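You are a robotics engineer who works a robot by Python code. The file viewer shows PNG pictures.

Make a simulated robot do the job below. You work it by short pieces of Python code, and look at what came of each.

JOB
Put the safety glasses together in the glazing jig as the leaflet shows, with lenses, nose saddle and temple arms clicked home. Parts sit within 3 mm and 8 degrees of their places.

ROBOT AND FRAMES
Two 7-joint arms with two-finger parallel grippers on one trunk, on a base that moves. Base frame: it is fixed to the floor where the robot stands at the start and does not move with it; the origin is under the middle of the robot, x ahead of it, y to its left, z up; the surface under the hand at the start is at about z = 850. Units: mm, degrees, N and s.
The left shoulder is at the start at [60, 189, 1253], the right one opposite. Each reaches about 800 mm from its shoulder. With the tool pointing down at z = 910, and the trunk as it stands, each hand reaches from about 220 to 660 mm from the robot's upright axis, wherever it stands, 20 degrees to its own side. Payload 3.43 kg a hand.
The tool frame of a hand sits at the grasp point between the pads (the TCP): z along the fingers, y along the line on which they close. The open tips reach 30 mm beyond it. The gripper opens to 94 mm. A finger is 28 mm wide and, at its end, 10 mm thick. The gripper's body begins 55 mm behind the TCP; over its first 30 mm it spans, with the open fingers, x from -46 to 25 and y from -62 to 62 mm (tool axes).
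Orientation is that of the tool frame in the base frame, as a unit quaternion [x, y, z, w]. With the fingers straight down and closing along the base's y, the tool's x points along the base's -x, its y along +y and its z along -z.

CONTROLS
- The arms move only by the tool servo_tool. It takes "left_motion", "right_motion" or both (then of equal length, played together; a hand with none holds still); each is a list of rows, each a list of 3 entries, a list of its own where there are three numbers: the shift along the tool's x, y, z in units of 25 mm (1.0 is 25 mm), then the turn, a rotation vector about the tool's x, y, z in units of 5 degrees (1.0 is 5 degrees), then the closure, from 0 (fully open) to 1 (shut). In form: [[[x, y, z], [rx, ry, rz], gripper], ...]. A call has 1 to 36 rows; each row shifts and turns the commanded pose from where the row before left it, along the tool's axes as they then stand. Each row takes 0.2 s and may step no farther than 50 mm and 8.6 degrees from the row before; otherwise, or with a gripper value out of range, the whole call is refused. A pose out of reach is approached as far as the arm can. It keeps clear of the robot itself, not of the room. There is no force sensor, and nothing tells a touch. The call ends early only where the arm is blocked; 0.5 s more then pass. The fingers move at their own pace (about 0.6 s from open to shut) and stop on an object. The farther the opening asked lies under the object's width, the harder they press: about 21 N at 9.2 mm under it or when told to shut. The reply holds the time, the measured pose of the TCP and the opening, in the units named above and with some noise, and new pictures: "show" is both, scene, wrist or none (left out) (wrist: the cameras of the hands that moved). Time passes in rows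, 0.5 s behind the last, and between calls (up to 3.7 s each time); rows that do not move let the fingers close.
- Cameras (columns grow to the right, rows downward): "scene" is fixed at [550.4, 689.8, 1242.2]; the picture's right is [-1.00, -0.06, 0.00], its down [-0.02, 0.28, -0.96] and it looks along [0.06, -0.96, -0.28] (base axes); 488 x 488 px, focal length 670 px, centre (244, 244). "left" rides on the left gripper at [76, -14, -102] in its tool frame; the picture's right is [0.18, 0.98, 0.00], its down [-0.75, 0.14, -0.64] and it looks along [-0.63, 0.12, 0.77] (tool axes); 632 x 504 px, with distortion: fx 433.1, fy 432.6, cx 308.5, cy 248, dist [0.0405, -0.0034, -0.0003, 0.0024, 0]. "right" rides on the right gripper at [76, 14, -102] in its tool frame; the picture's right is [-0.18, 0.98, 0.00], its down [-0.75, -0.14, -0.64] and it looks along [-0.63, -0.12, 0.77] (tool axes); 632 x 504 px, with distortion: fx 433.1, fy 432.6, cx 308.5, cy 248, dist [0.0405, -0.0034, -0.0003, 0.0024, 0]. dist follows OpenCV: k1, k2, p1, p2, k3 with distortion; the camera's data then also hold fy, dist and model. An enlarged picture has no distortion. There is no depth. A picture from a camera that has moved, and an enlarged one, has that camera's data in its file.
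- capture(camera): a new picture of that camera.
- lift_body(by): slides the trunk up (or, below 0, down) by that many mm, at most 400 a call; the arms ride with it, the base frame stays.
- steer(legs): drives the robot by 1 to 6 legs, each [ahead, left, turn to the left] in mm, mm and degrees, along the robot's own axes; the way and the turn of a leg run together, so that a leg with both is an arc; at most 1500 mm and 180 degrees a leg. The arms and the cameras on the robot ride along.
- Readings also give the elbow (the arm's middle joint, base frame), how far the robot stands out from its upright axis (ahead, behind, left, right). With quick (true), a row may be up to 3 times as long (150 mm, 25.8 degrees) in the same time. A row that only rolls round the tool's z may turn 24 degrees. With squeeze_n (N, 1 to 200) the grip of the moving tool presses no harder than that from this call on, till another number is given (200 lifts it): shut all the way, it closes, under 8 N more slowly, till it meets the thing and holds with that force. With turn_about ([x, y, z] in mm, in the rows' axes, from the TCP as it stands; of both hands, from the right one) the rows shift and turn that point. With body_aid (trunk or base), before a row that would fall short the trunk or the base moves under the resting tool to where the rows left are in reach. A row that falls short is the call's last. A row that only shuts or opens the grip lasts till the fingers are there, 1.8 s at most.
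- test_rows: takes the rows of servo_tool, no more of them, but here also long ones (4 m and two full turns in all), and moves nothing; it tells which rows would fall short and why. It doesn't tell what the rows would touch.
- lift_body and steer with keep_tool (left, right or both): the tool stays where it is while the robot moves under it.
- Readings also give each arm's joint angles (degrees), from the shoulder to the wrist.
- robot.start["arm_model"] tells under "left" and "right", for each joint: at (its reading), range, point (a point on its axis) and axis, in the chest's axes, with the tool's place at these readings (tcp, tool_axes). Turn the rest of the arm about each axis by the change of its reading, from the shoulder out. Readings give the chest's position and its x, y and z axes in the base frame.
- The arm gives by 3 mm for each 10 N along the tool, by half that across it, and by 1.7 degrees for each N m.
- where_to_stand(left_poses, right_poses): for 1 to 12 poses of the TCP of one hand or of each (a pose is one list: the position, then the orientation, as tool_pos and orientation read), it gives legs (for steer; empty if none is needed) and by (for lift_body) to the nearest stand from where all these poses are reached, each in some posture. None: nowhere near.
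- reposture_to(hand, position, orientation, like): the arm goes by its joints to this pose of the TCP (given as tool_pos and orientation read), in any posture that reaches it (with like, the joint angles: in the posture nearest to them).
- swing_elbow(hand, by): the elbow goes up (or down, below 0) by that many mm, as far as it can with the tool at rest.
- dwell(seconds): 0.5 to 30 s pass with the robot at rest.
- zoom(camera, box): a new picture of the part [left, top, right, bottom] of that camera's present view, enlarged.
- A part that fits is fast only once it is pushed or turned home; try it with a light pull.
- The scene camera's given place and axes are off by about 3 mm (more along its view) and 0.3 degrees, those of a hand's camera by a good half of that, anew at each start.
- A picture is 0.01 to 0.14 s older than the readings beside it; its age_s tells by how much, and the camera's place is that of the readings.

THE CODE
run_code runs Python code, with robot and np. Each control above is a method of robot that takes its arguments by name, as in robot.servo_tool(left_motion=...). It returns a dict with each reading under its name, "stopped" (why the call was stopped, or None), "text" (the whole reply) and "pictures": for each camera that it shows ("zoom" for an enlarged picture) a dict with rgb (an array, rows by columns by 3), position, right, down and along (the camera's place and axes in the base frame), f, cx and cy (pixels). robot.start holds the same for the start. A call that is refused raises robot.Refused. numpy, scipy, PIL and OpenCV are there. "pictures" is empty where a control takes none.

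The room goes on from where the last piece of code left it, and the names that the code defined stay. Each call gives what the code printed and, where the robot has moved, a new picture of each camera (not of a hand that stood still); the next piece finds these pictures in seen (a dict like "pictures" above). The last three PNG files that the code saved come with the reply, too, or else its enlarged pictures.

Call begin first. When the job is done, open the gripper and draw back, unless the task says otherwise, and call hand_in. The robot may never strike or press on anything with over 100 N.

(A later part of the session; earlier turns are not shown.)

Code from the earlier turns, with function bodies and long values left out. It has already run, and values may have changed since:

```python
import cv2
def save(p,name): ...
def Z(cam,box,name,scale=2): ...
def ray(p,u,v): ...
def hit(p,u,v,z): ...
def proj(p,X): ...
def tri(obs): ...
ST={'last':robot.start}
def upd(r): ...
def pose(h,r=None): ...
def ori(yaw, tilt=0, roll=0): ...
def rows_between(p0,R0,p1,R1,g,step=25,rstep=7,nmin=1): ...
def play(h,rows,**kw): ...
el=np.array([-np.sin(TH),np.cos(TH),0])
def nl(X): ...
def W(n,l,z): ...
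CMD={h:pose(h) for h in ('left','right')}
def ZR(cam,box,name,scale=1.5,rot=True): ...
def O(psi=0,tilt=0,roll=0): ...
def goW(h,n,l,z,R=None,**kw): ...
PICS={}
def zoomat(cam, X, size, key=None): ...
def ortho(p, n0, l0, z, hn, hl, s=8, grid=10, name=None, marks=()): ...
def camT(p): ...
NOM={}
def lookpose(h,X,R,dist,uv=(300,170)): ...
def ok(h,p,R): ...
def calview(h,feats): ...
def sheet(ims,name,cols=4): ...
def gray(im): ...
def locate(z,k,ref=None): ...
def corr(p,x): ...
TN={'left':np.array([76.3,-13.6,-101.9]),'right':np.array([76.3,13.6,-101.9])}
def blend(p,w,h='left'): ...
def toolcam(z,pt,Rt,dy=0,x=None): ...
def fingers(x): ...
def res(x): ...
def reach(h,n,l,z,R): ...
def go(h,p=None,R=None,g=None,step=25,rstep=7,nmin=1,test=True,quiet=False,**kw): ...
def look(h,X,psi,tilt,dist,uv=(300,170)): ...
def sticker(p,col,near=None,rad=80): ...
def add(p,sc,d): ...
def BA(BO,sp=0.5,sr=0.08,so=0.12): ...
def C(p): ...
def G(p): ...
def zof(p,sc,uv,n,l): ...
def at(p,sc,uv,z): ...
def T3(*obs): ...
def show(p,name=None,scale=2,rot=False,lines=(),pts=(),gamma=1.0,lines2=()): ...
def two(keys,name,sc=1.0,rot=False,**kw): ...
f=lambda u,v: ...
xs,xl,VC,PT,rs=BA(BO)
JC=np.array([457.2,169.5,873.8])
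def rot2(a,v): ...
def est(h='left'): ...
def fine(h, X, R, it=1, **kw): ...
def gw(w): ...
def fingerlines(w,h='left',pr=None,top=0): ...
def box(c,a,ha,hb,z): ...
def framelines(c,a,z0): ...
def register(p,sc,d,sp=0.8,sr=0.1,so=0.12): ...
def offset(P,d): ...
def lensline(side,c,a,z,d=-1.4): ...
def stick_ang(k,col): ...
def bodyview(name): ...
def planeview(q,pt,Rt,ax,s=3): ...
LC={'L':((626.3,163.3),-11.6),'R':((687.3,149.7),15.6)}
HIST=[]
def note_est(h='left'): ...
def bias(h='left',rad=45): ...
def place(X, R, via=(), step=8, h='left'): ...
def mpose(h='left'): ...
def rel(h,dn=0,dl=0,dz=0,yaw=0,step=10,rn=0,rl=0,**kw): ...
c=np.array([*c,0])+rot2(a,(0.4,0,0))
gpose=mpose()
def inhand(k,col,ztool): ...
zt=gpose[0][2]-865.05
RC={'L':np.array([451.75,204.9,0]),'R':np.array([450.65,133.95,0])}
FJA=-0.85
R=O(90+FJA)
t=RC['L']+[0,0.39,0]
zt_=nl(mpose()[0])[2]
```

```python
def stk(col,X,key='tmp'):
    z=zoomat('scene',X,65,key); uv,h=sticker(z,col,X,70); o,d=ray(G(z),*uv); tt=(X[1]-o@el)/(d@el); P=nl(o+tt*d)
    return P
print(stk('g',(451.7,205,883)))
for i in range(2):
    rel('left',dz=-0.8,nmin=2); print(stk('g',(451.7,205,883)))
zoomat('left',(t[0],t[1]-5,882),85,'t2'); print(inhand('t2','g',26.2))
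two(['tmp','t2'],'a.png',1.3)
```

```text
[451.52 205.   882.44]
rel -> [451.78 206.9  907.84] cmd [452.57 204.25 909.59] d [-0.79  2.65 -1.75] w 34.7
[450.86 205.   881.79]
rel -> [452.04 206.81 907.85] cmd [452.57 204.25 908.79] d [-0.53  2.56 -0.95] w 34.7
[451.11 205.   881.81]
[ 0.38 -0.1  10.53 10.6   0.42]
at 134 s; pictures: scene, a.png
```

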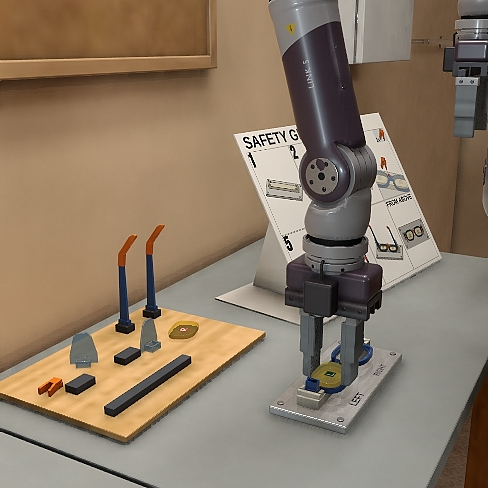

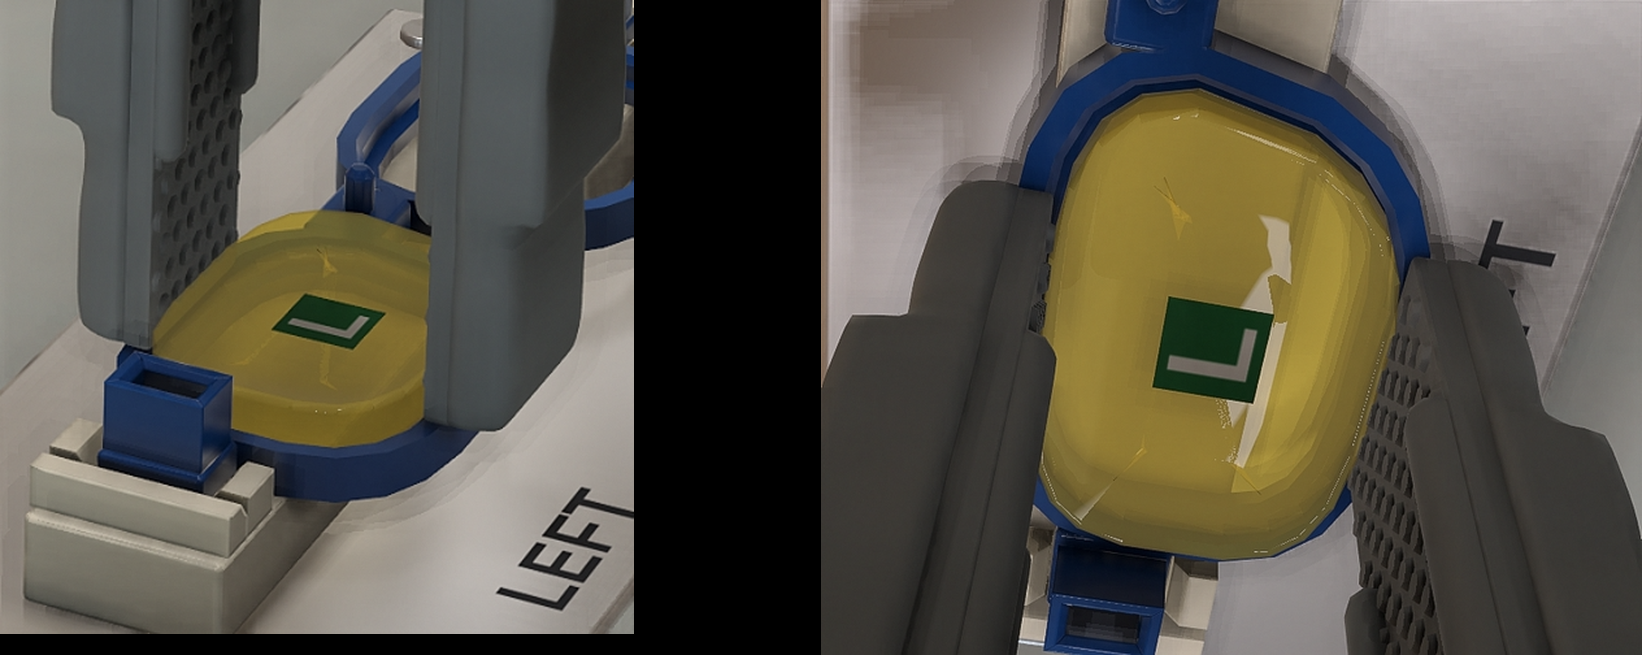

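```python
rel('left',dz=0.8,nmin=2)
r=go('left',g=gw(42),nmin=4); print(stk('g',(451.7,205,882)))
rel('left',dz=20,step=5); print(stk('g',(451.7,205,882)))
r=go('left',g=gw(70),nmin=3)
zoomat('left',(t[0],t[1]-5,882),85,'t2'); two(['tmp','t2'],'a.png',1.4)
```

```text
rel -> [452.04 206.81 907.85] cmd [452.57 204.25 909.59] d [-0.53  2.56 -1.75] w 34.7
left at [451.5  204.91 905.3 ] err [-1.07  0.66 -4.29] rot [-0.08 -0.12  0.03] w 43.7
[451.89 205.   880.17]
rel -> [452.1  205.34 927.05] cmd [452.57 204.25 929.59] d [-0.47  1.09 -2.54] w 43.7
Traceback (most recent call last):
  File "code44", line 4, in <module>
    rel('left',dz=20,step=5); print(stk('g',(451.7,205,882)))
                                    ~~~^^^^^^^^^^^^^^^^^^^^^
  File "code43", line 3, in stk
    z=zoomat('scene',X,65,key); uv,h=sticker(z,col,X,70); o,d=ray(G(z),*uv); tt=(X[1]-o@el)/(d@el); P=nl(o+tt*d)
                                     ~~~~~~~^^^^^^^^^^^^
  File "code24", line 9, in sticker
    return np.array([M['m10']/M['m00'],M['m01']/M['m00']]),hull[:,0]  # opening with 2x2 shifts by +0.5
                     ~~~~~~~~^~~~~~~~~
ZeroDivisionError: float division by zero
at 137 s; pictures: scene, left, 440_zoom.png, 445_zoom.png
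```

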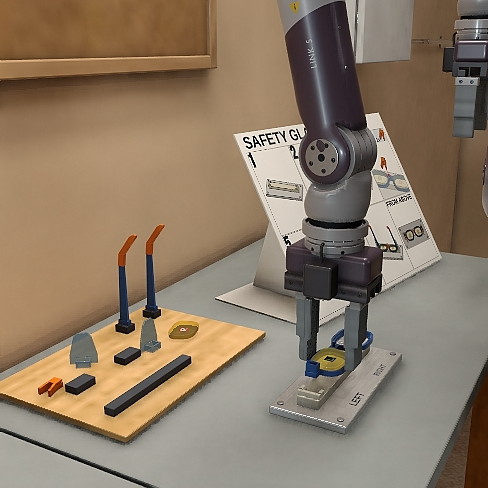

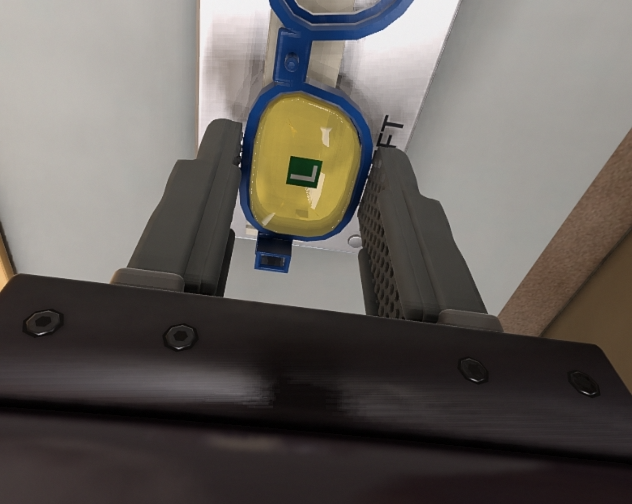

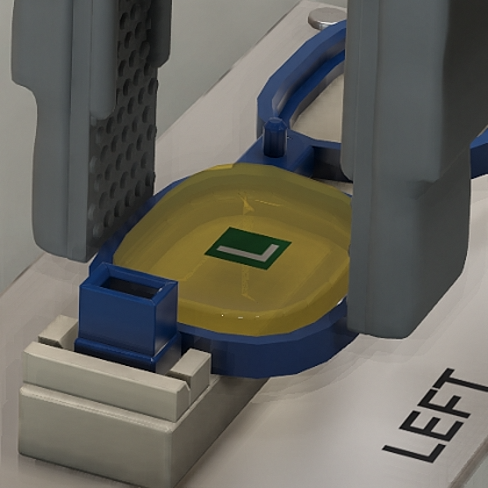

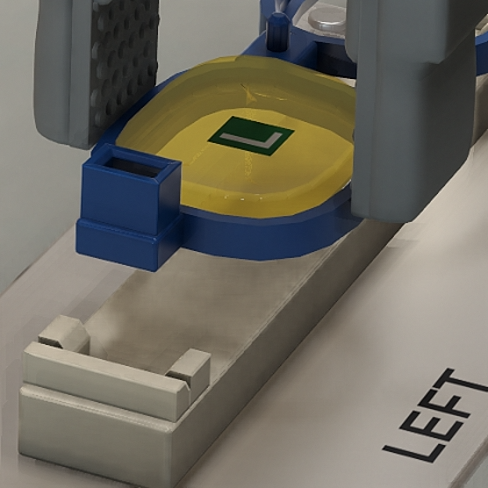

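```python
zoomat('scene',(455,170,890),130,'t1')
show(G('t1'),'a.png',2.4,lines=framelines(JC,FJA,873.7+21.7));
print(ST['last']['left_width'])
```

```text
43.7
at 137 s; pictures: a.png
```

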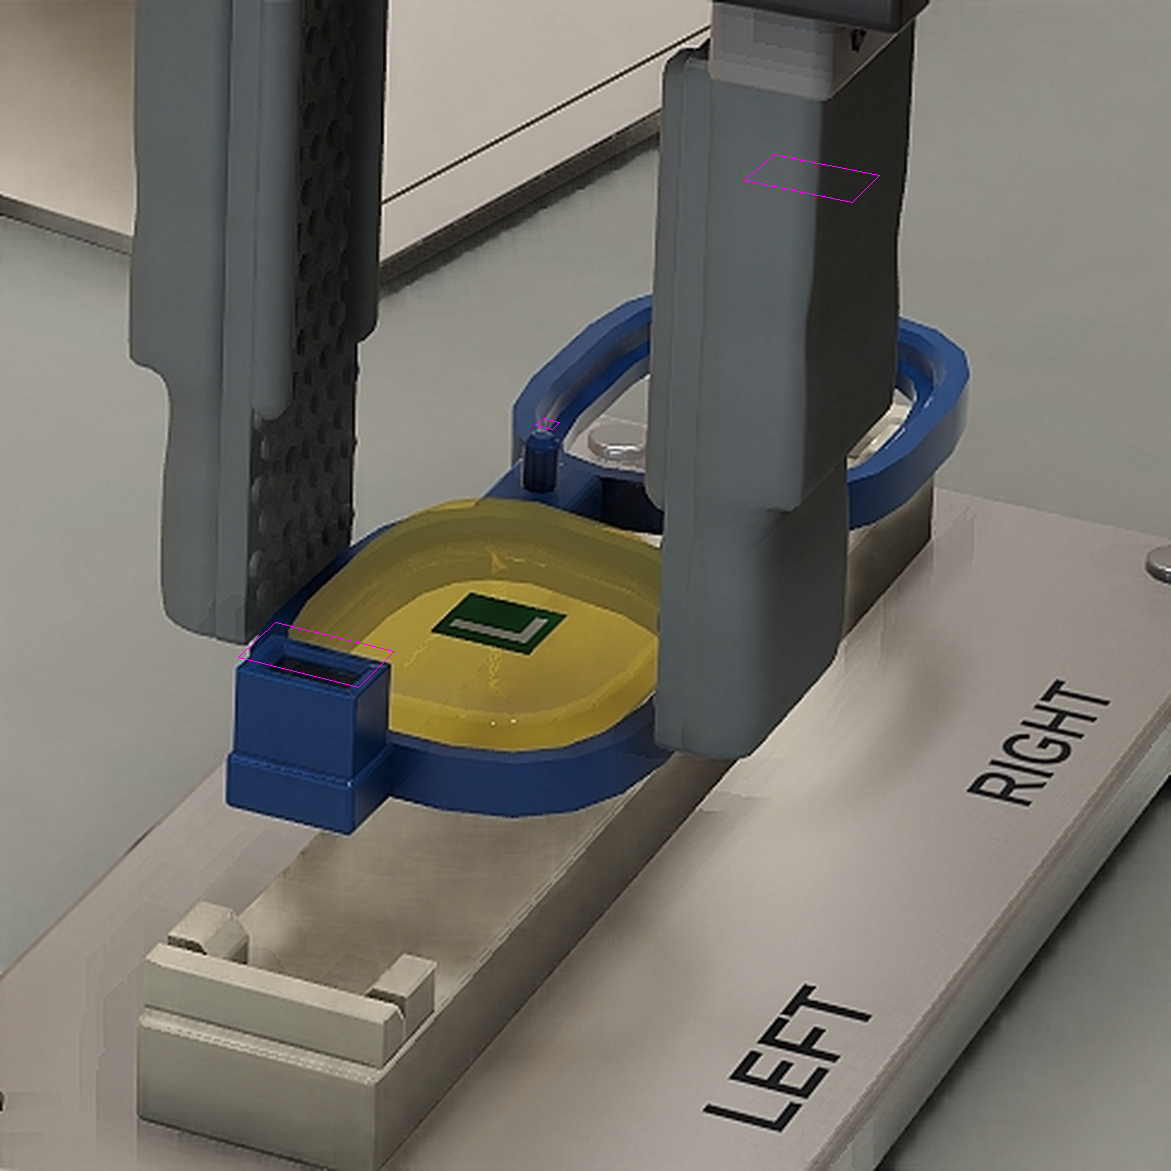

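```python
rel('left',dz=-13.5,step=3)
zoomat('scene',(458,235,882),60,'t1'); zoomat('scene',(455,120,882),70,'t2'); 
two(['t1','t2'],'a.png',1.5,lines=framelines(JC,FJA,873.7+6.7))
```

```text
rel -> [452.99 205.77 913.49] cmd [452.57 204.25 916.09] d [ 0.41  1.52 -2.6 ] w 43.7
at 138 s; pictures: scene, left, a.png
```

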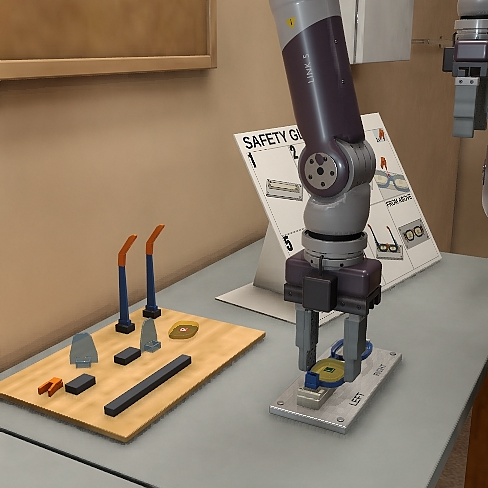

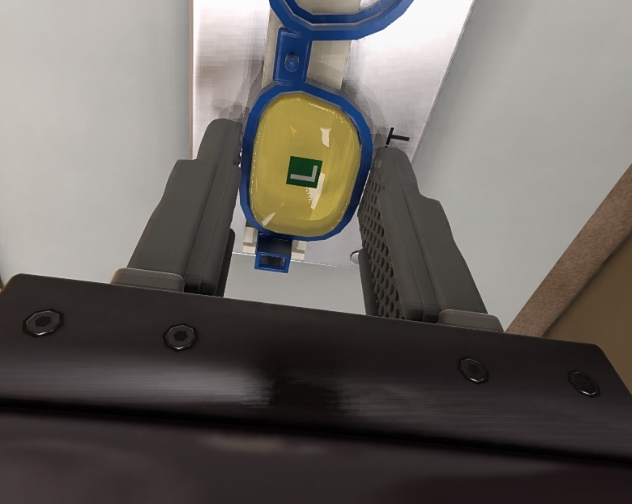

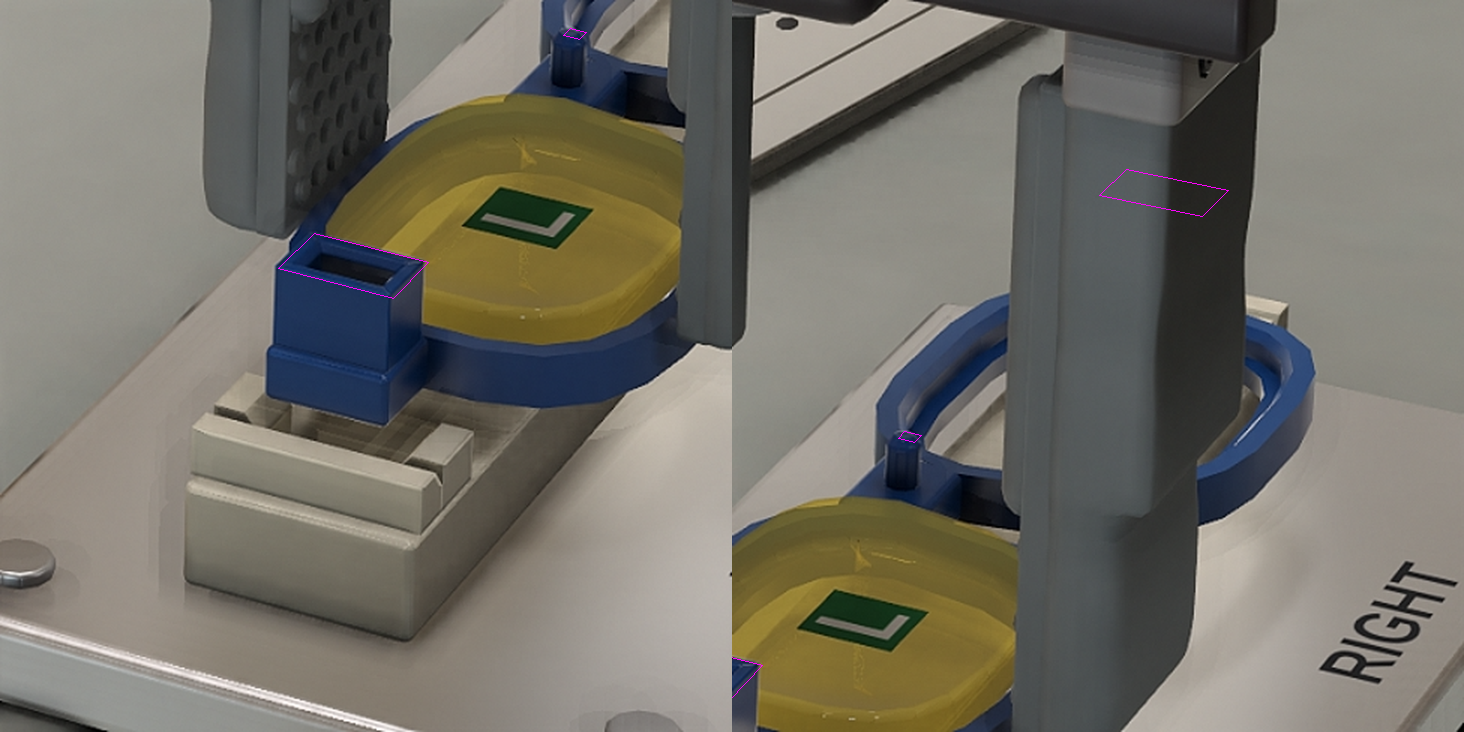

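```python
rel('left',dn=-0.4,dz=-3.5,step=1.2)
rel('left',dz=-3.4,step=1.2)
print(stk('g',(451.7,205,881)))
r=go('left',g=gw(66),nmin=5)
zoomat('scene',(458,235,882),60,'t1')
print(stk('g',(451.7,205,881)))
assert ST['last']['left_width']>60
rel('left',dz=35,step=7)
print(stk('g',(451.7,205,881)))
zoomat('scene',(455,170,882),110,'t2'); 
two(['t1','t2'],'a.png',1.6,lines=framelines(JC,FJA,873.7))
```

```text
rel -> [452.3  205.36 909.76] cmd [452.17 204.25 912.59] d [ 0.12  1.11 -2.84] w 43.7
rel -> [452.17 206.17 907.32] cmd [452.17 204.25 909.19] d [-0.01  1.92 -1.87] w 43.7
[451.91 205.   880.42]
left at [452.34 205.96 907.4 ] err [ 0.16  1.71 -1.79] rot [-0.07 -0.12  0.13] w 65.9
[451.54 205.   879.93]
rel -> [452.13 203.89 941.16] cmd [452.17 204.25 944.19] d [-0.05 -0.36 -3.03] w 65.9
[451.58 205.   879.91]
at 143 s; pictures: scene, left, a.png
```

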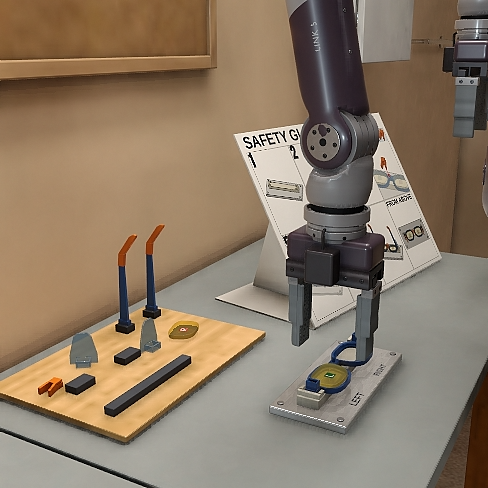

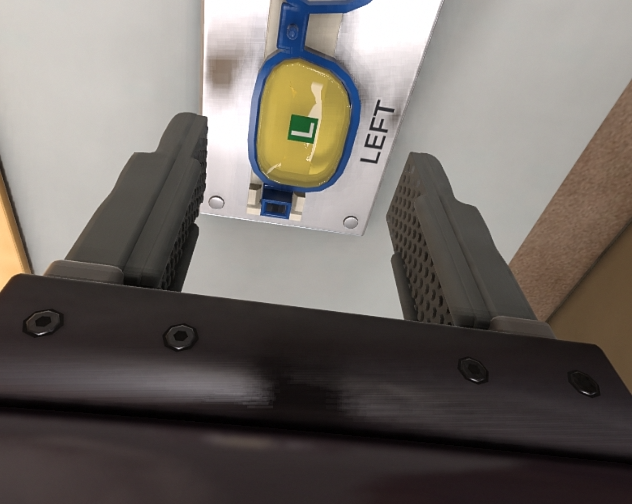

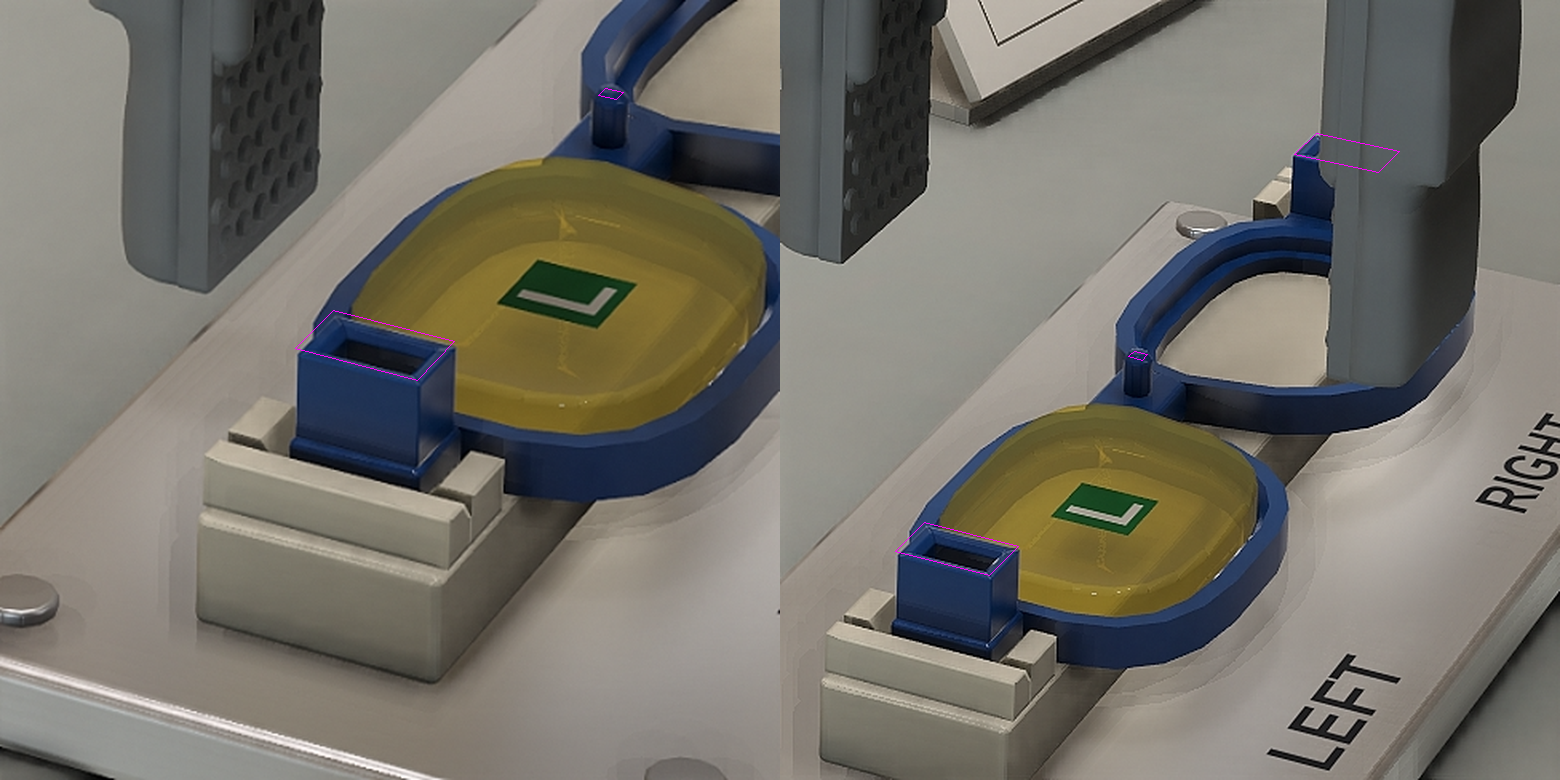

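```python
r=go('left',g=1,nmin=6,squeeze_n=20)
place((453,205,914),O(90+FJA),via=[(0,0,14),(0,0,6)])
for i in range(7):
    rel('left',dz=-1.6,nmin=2)
zoomat('scene',(453,205,885),70,'t1')
rel('left',dz=11,step=3); rel('left',dz=25,step=8)
print(stk('g',(451.7,205,881)))
two(['t1','tmp'],'a.png',1.5)
```

```text
left at [451.82 203.52 940.8 ] err [-0.35 -0.73 -3.39] rot [-0.11  0.04  0.13] w 0.1
now [453.12 204.7  913.61] mean-based [453.01 204.98 913.98] sd [0.43 0.74 0.63] 19 rot [-0.01  0.25  0.09] w 0.1
rel -> [453.04 203.26 911.09] cmd [453.44 203.63 914.58] d [-0.4  -0.37 -3.49] w 0.1
rel -> [452.87 203.38 910.63] cmd [453.44 203.63 912.98] d [-0.56 -0.25 -2.36] w 0.1
rel -> [452.79 203.56 910.61] cmd [453.44 203.63 911.38] d [-0.65 -0.07 -0.77] w 0.1
rel -> [452.8  203.55 910.59] cmd [453.44 203.63 909.78] d [-0.64 -0.08  0.81] w 0.1
rel -> [452.79 203.55 910.61] cmd [453.44 203.63 908.18] d [-0.65 -0.07  2.42] w 0.1
rel -> [452.45 203.64 910.33] cmd [453.44 203.63 906.58] d [-0.98  0.01  3.75] w 0.1
rel -> [452.43 203.63 910.33] cmd [453.44 203.63 904.98] d [-1.    0.    5.35] w 0.1
rel -> [453.74 205.33 913.48] cmd [453.44 203.63 915.98] d [ 0.3  1.7 -2.5] w 0.1
rel -> [453.45 203.33 939.66] cmd [453.44 203.63 940.98] d [ 0.01 -0.3  -1.32] w 0.1
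[451.66 205.   879.92]
at 154 s; pictures: scene, left, a.png
```

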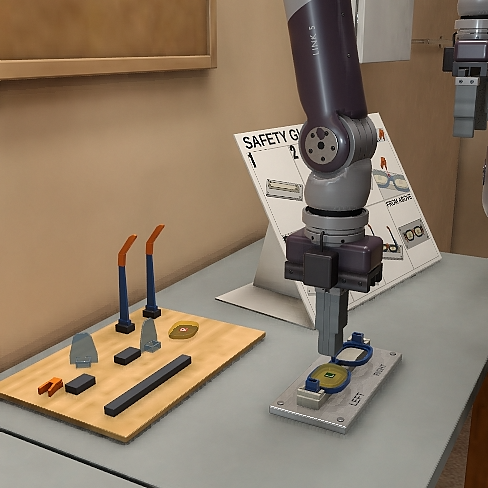

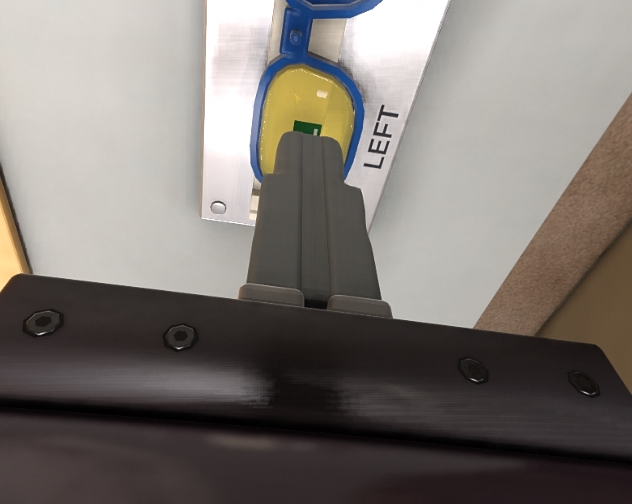

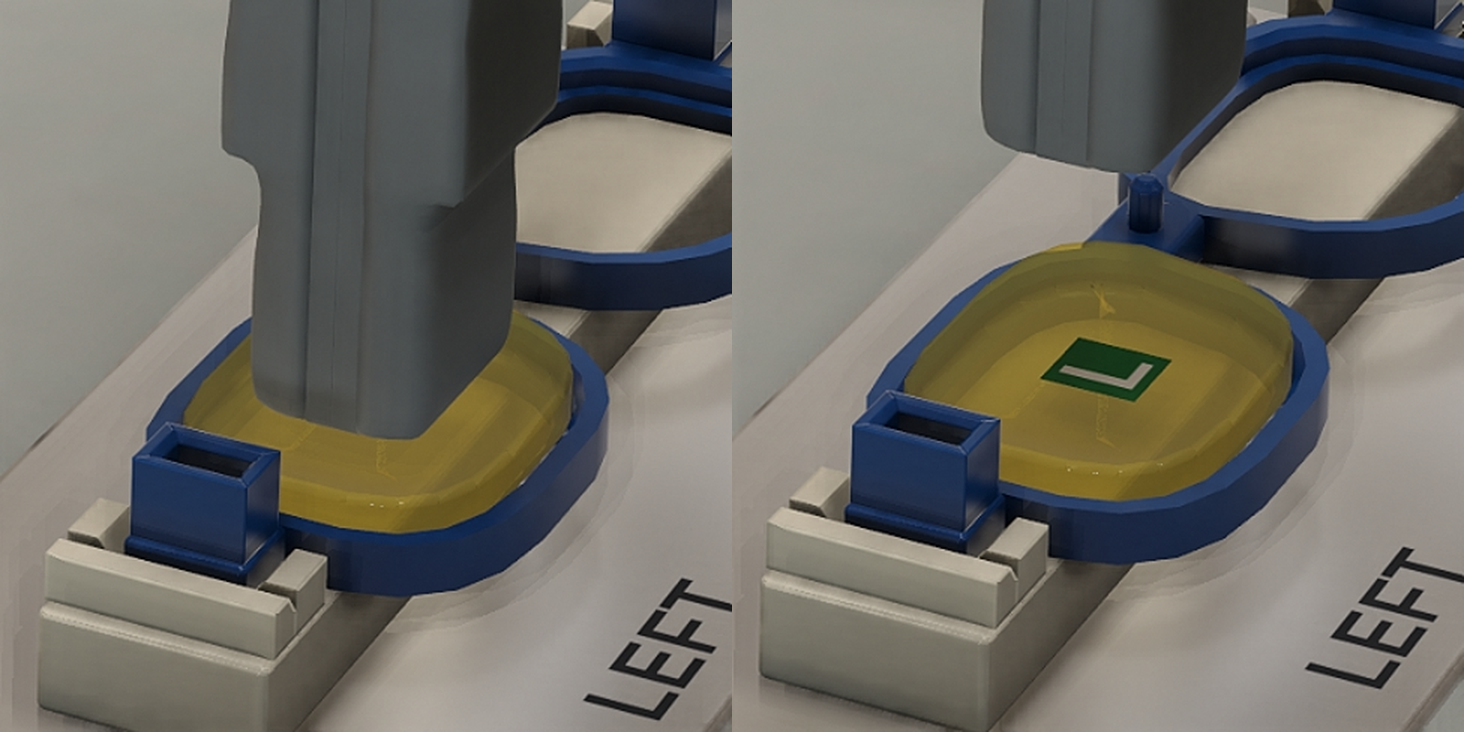

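```python
r=go('left',g=gw(52),nmin=4)
place((451.7,205,908.7),O(90+FJA),via=[(0,0,14),(0,0,7),(0,0,3)])
r=go('left',g=gw(40),nmin=3)
r=go('left',g=1,nmin=6,squeeze_n=10)
print(stk('g',(451.7,205,881),'t1'))
if 33<ST['last']['left_width']<38:
    rel('left',dz=2.5,step=0.8)
print(stk('g',(451.7,205,881),'t2'))
two(['t1','t2'],'a.png',1.6,lines=framelines(JC,FJA,873.7))
```

```text
left at [453.1  204.33 937.9 ] err [-0.34  0.7  -3.08] rot [ 0.2  -0.13 -0.17] w 52.2
now [452.06 203.67 907.33] mean-based [451.71 204.96 908.66] sd [0.54 0.87 2.02] 32 rot [ 0.15 -0.08 -0.14] w 52.2
left at [451.86 203.2  906.6 ] err [-0.23 -0.9  -3.72] rot [ 0.21 -0.07  0.  ] w 43.4
left at [451.84 204.19 907.  ] err [-0.25  0.08 -3.32] rot [0.17 0.09 0.  ] w 43.2
[451.73 205.   880.06]
[451.74 205.   880.04]
at 161 s; pictures: scene, left, a.png
```

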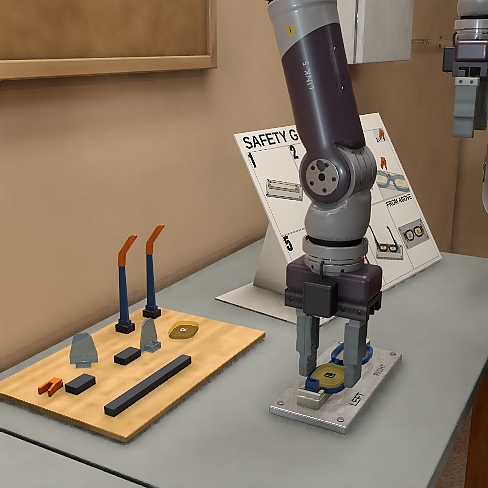

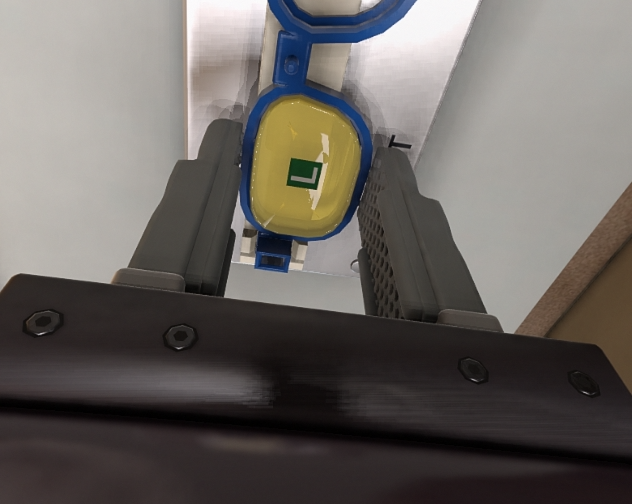

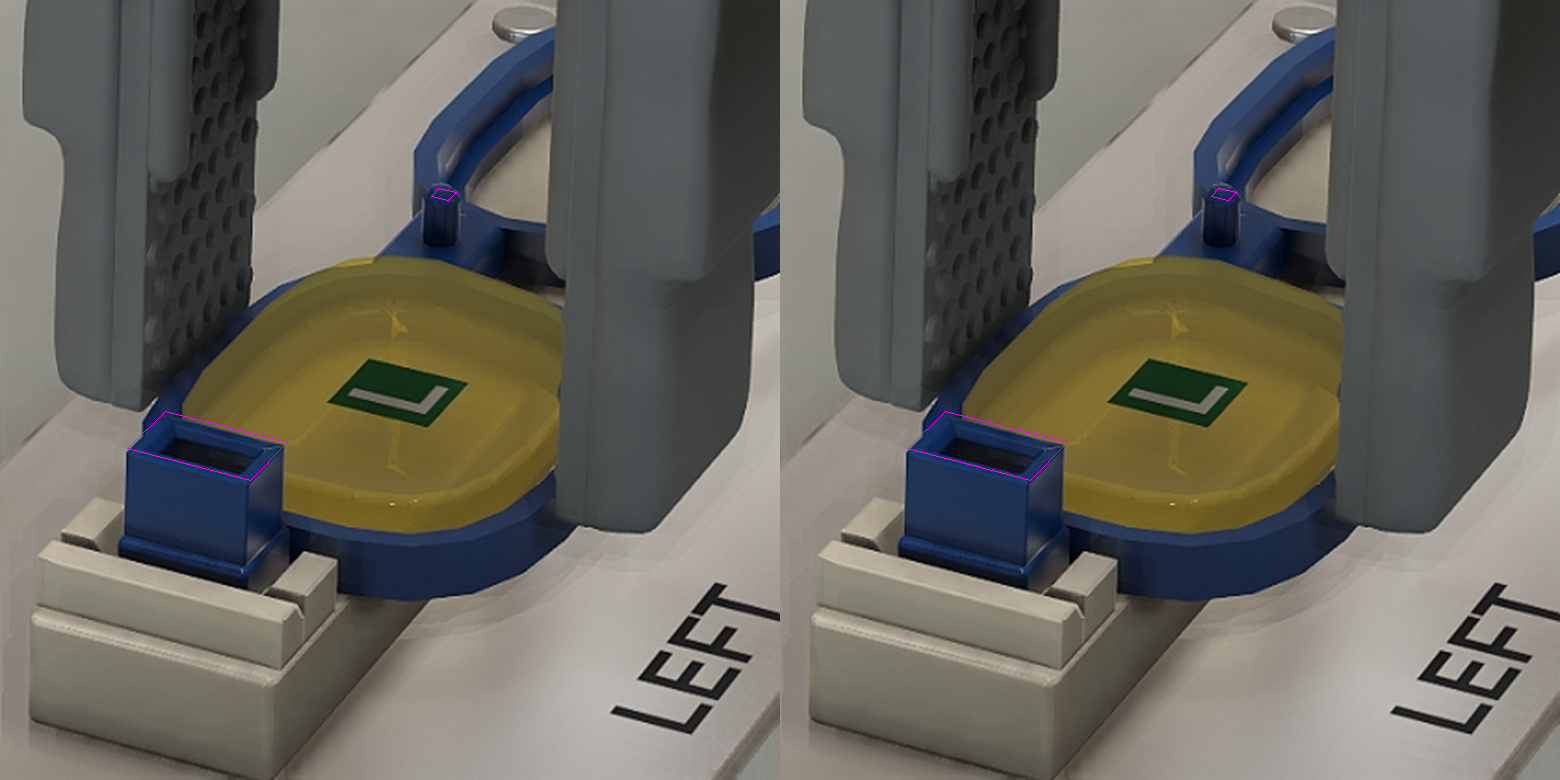

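```python
def bias(h='left',rad=45):
    p,R=CMD[h]; E=[]
    for x in HIST[::-1]:
        if np.linalg.norm(x[0]-p)<rad and (x[1]*R.inv()).magnitude()<np.radians(4): E.append(np.r_[x[2],x[3]])
        else: break
    E=np.array(E); m=np.median(E,0); E=E[np.abs(E[:,2]-m[2])<1.5] if len(E)>3 else E
    return E.mean(0),E.std(0),len(E)
r=go('left',g=gw(54),nmin=4)
rel('left',dz=4,step=2); rel('left',dz=-2.7,step=1.4)
r=go('left',g=gw(40),nmin=3)
r=go('left',g=1,nmin=6,squeeze_n=10)
print(stk('g',(451.7,205,881),'t1'))
if 33<ST['last']['left_width']<38:
    rel('left',dz=2.5,step=0.8)
print(stk('g',(451.7,205,881),'t2'))
two(['t1','t2'],'a.png',1.6,lines=framelines(JC,FJA,873.7))
```

```text
left at [451.88 204.1  906.8 ] err [-0.21 -0.01 -3.52] rot [0.17 0.09 0.  ] w 54.2
rel -> [451.89 203.8  911.95] cmd [452.09 204.1  914.32] d [-0.2  -0.31 -2.36] w 54.2
rel -> [452.84 204.4  907.48] cmd [452.09 204.1  911.62] d [ 0.75  0.3  -4.14] w 54.2
left at [453.24 204.51 908.  ] err [ 1.15  0.4  -3.62] rot [ 0.17  0.09 -0.06] w 40.3
left at [452.74 204.39 908.4 ] err [ 0.65  0.28 -3.22] rot [ 0.24 -0.23 -0.06] w 35.0
[451.58 205.   879.82]
rel -> [450.9  204.36 910.96] cmd [452.09 204.1  914.12] d [-1.19  0.26 -3.15] w 35.0
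[451.72 205.   881.78]
at 168 s; pictures: scene, left, a.png
```

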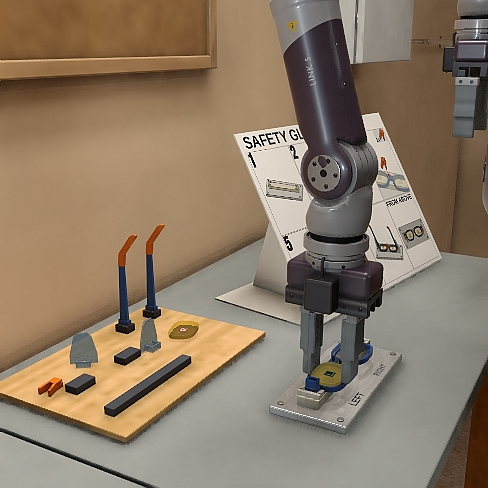

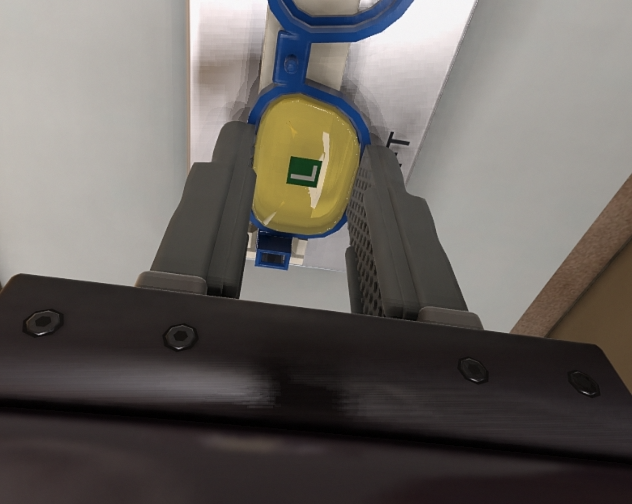

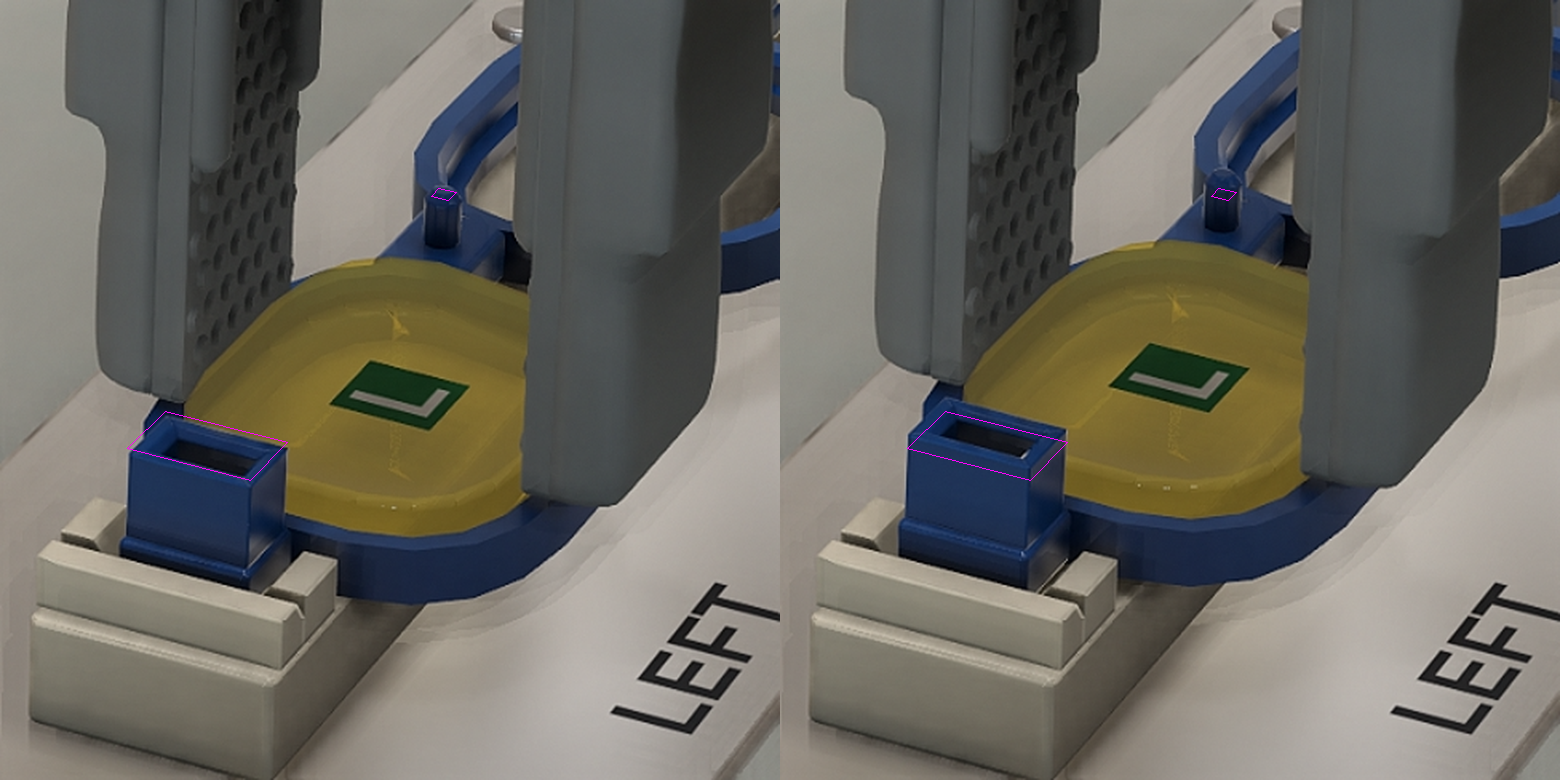

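```python
rel('left',dz=-2.5,step=0.8)
r=go('left',g=gw(64),nmin=5); assert ST['last']['left_width']>60
rel('left',dz=45,step=8); print(stk('g',(451.7,205,881)))
c,a=LC['R']; c=np.array([*c,0])+rot2(a,(0.4,0,0)); R=O(90+a)
o=rot2(a,(-25,0,0))
r=goW('left',c[0]+o[0],c[1]+o[1],965,R,g=gw(47))
o2=rot2(a,(-7,0,0))
place((c[0]+o2[0],c[1]+o2[1],903),R,via=[(o-o2)+[0,0,35],(o-o2)+[0,0,18],(o-o2),(o-o2)/2])
zoomat('scene',(720,160,960),190,'t1'); show(G('t1'),'a.png',2);
pt,Rt=mpose()
for k in ('a1tm','a1tp','a2tm','a2tp'): print(k,Rt.inv().apply(W(*PT[k])-pt))
```

```text
rel -> [452.04 205.13 909.05] cmd [452.09 204.1  911.62] d [-0.05  1.02 -2.56] w 35.0
left at [452.35 204.75 908.6 ] err [ 0.26  0.65 -3.02] rot [ 0.27 -0.39 -0.06] w 64.0
rel -> [450.86 204.29 953.21] cmd [452.09 204.1  956.62] d [-1.23  0.18 -3.4 ] w 64.0
[452.02 205.   879.75]
left at [662.87 143.48 962.  ] err [-0.74  0.4  -3.  ] rot [0.   0.   0.07] w 47.2
now [681.03 148.22 902.65] mean-based [681.06 148.15 902.6 ] sd [0.69 0.22 0.66] 5 rot [-0.5   0.16  0.16] w 47.2
a1tm [-19.58 -58.81 -99.83]
a1tp [-22.95 -59.98 -99.71]
a2tm [ 36.97 -41.15 -99.93]
a2tp [ 33.63 -42.44 -99.7 ]
at 179 s; pictures: scene, left, a.png
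```

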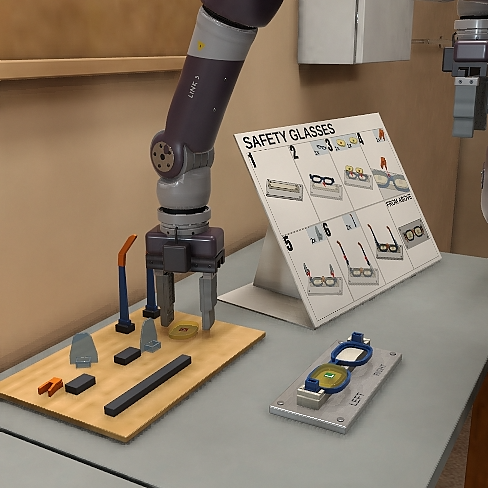

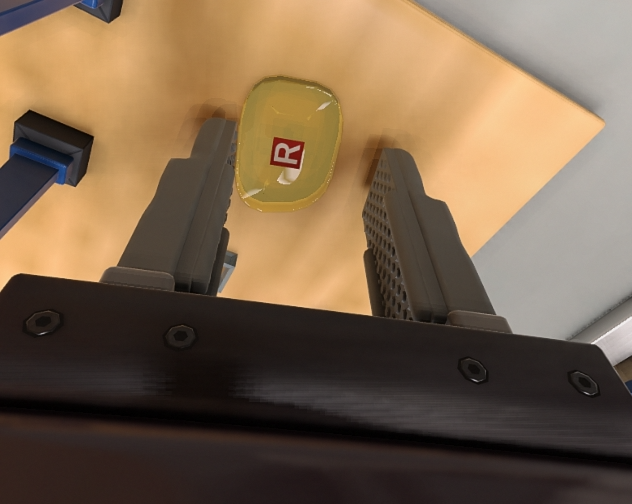

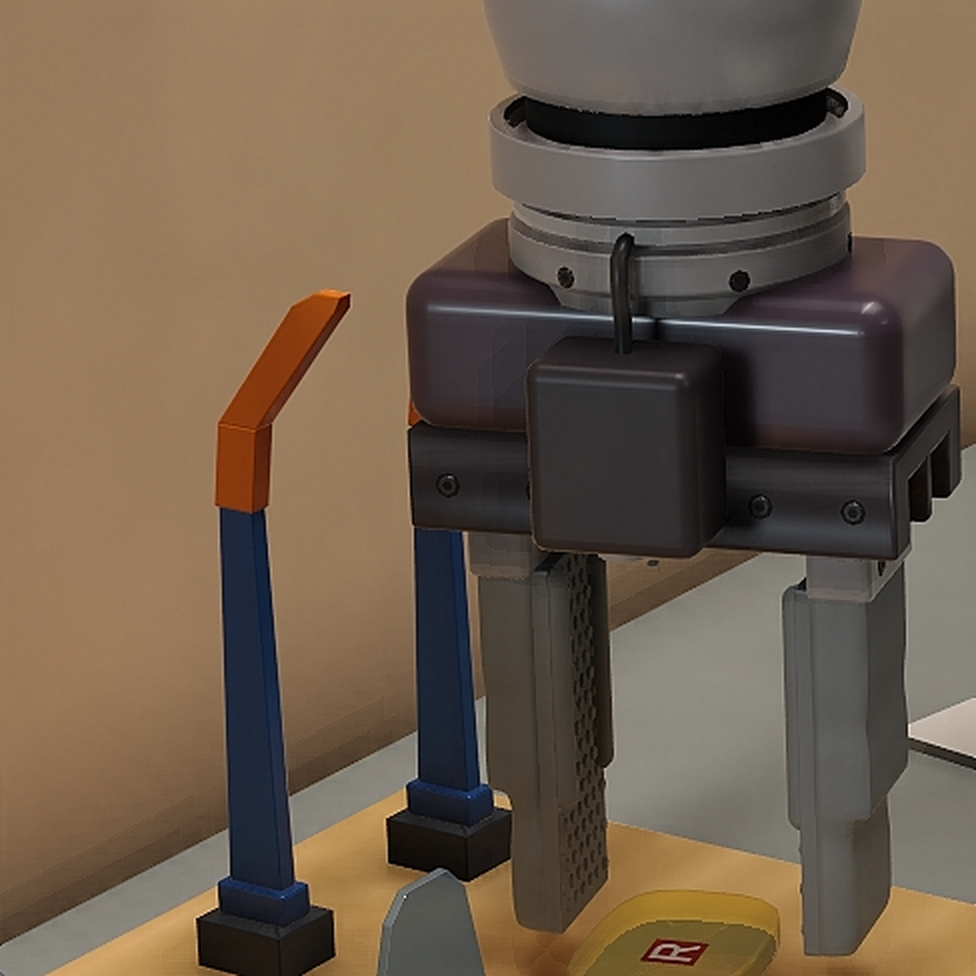

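```python
place((c[0],c[1],891.2),R,via=[rot2(a,(-3,0,0))+[0,0,9],rot2(a,(-1,0,0))+[0,0,7],(0,0,3)],step=4)
ln=[lensline('R',c,a,867,-1.1)]
zoomat('scene',(c[0],c[1],870),75,'t1'); zoomat('left',(c[0],c[1],865),70,'t2'); two(['t1','t2'],'a.png',1.3,lines=fingerlines(47,pr=mpose()),lines2=ln)
```

```text
now [688.57 149.21 890.93] mean-based [687.8  149.73 891.17] sd [0.39 0.49 0.52] 8 rot [ 0.06  0.11 -0.05] w 47.2
at 183 s; pictures: scene, left, a.png
```

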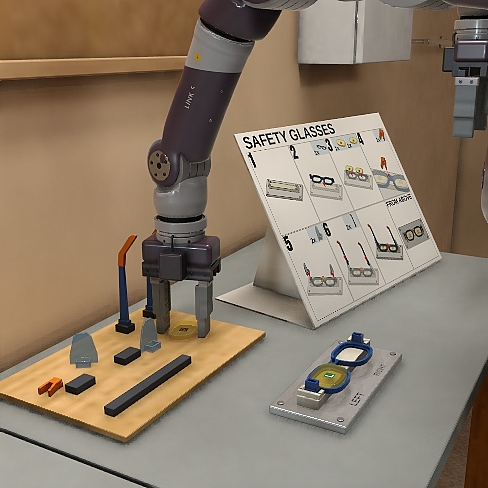

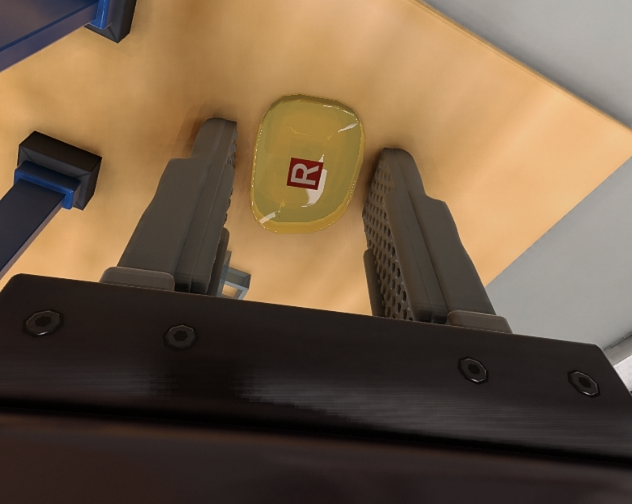

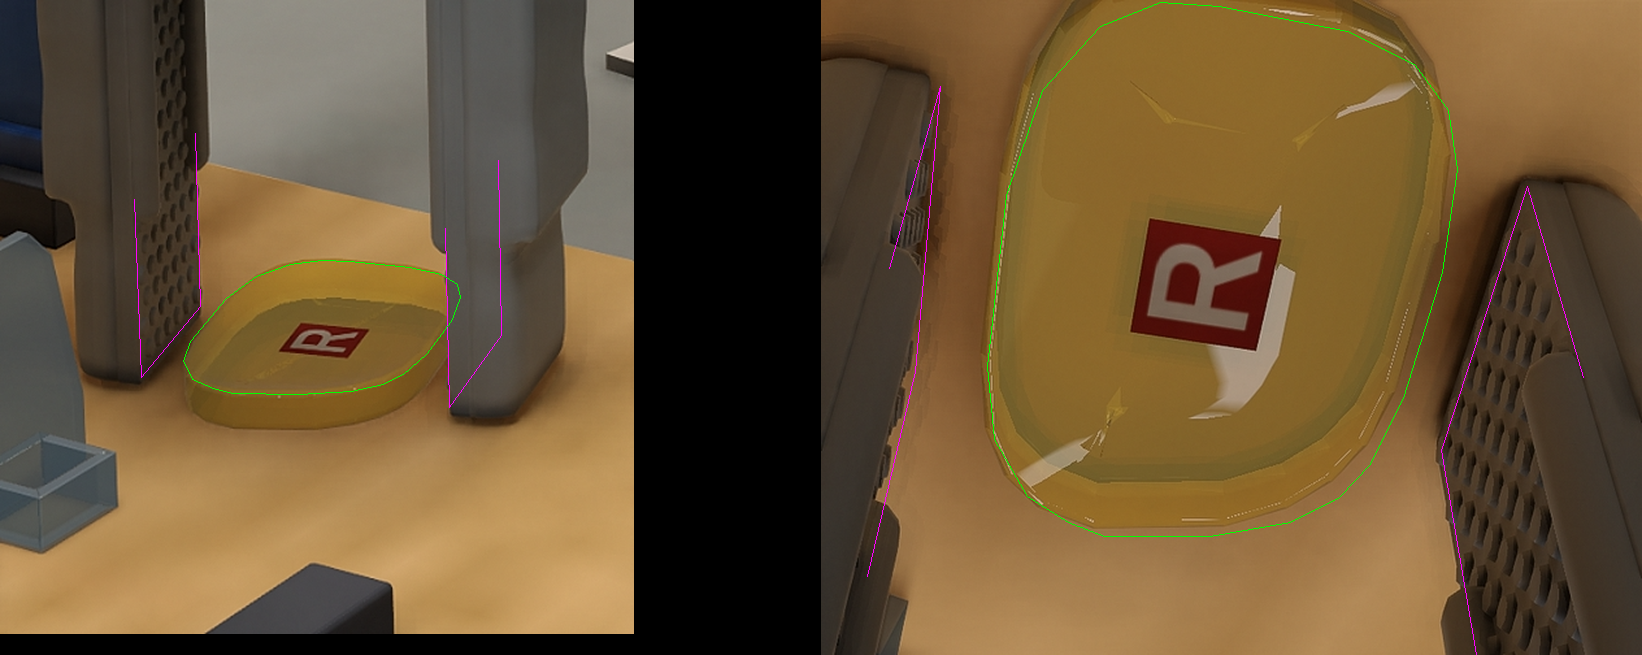

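```python
rel('left',dz=0.7,nmin=2)
r=go('left',g=gw(40),nmin=3)
r=go('left',g=1,nmin=6,squeeze_n=14)
note_est(); zt=mpose()[0][2]-865.05
assert 33<ST['last']['left_width']<38
rel('left',dz=5,step=3); o=rot2(a,(-30,0,0)); rel('left',dn=o[0],dl=o[1],dz=10,step=8); rel('left',dz=45)
zoomat('left',nl(mpose()[0])-[0,0,26],70,'t2'); ih=inhand('t2','r',zt); print(zt,ih)
R=O(90+FJA); t=RC['R']+[0,ih[0],0]
r=goW('left',t[0],t[1],945,R,step=20)
place((t[0],t[1],913),R,via=[(0,0,25),(0,0,17),(0,0,10),(0,0,4)])
print(stk('r',(450.65,133.95,887),'t1')); zoomat('left',(t[0],t[1]-5,882),85,'t2')
zt_=nl(mpose()[0])[2]
two(['t1','t2'],'a.png',1.5,lines=[lensline('R',RC['R'],FJA,879.8,0)]+framelines(JC,FJA,873.7),lines2=[lensline('R',RC['R'],FJA,zt_-zt+1.9,-1.1)])
```

```text
rel -> [687.47 149.68 892.19] cmd [687.91 149.83 894.25] d [-0.44 -0.15 -2.06] w 47.2
left at [686.79 149.67 891.6 ] err [-1.12 -0.16 -2.65] rot [ 0.12 -0.11 -0.18] w 40.4
left at [687.23 149.44 891.8 ] err [-0.68 -0.39 -2.45] rot [ 0.11  0.14 -0.02] w 35.1
rel -> [687.46 149.04 896.99] cmd [687.91 149.83 899.25] d [-0.45 -0.79 -2.26] w 35.1
rel -> [658.3  142.39 905.47] cmd [659.02 141.76 909.25] d [-0.72  0.63 -3.78] w 35.1
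rel -> [659.09 141.33 951.77] cmd [659.02 141.76 954.25] d [ 0.08 -0.44 -2.48] w 35.1
Traceback (most recent call last):
  File "code53", line 8, in <module>
    zoomat('left',nl(mpose()[0])-[0,0,26],70,'t2'); ih=inhand('t2','r',zt); print(zt,ih)
                                                       ~~~~~~^^^^^^^^^^^^^
  File "code40", line 11, in inhand
    c_,h=sticker(p,col); X=np.array([hit(o,u,v,ztool)[:2] for u,v in h]).astype(np.float32)
         ~~~~~~~^^^^^^^
  File "code24", line 9, in sticker
    return np.array([M['m10']/M['m00'],M['m01']/M['m00']]),hull[:,0]  # opening with 2x2 shifts by +0.5
                     ~~~~~~~~^~~~~~~~~
ZeroDivisionError: float division by zero
at 189 s; pictures: scene, left, 596_zoom.png
```

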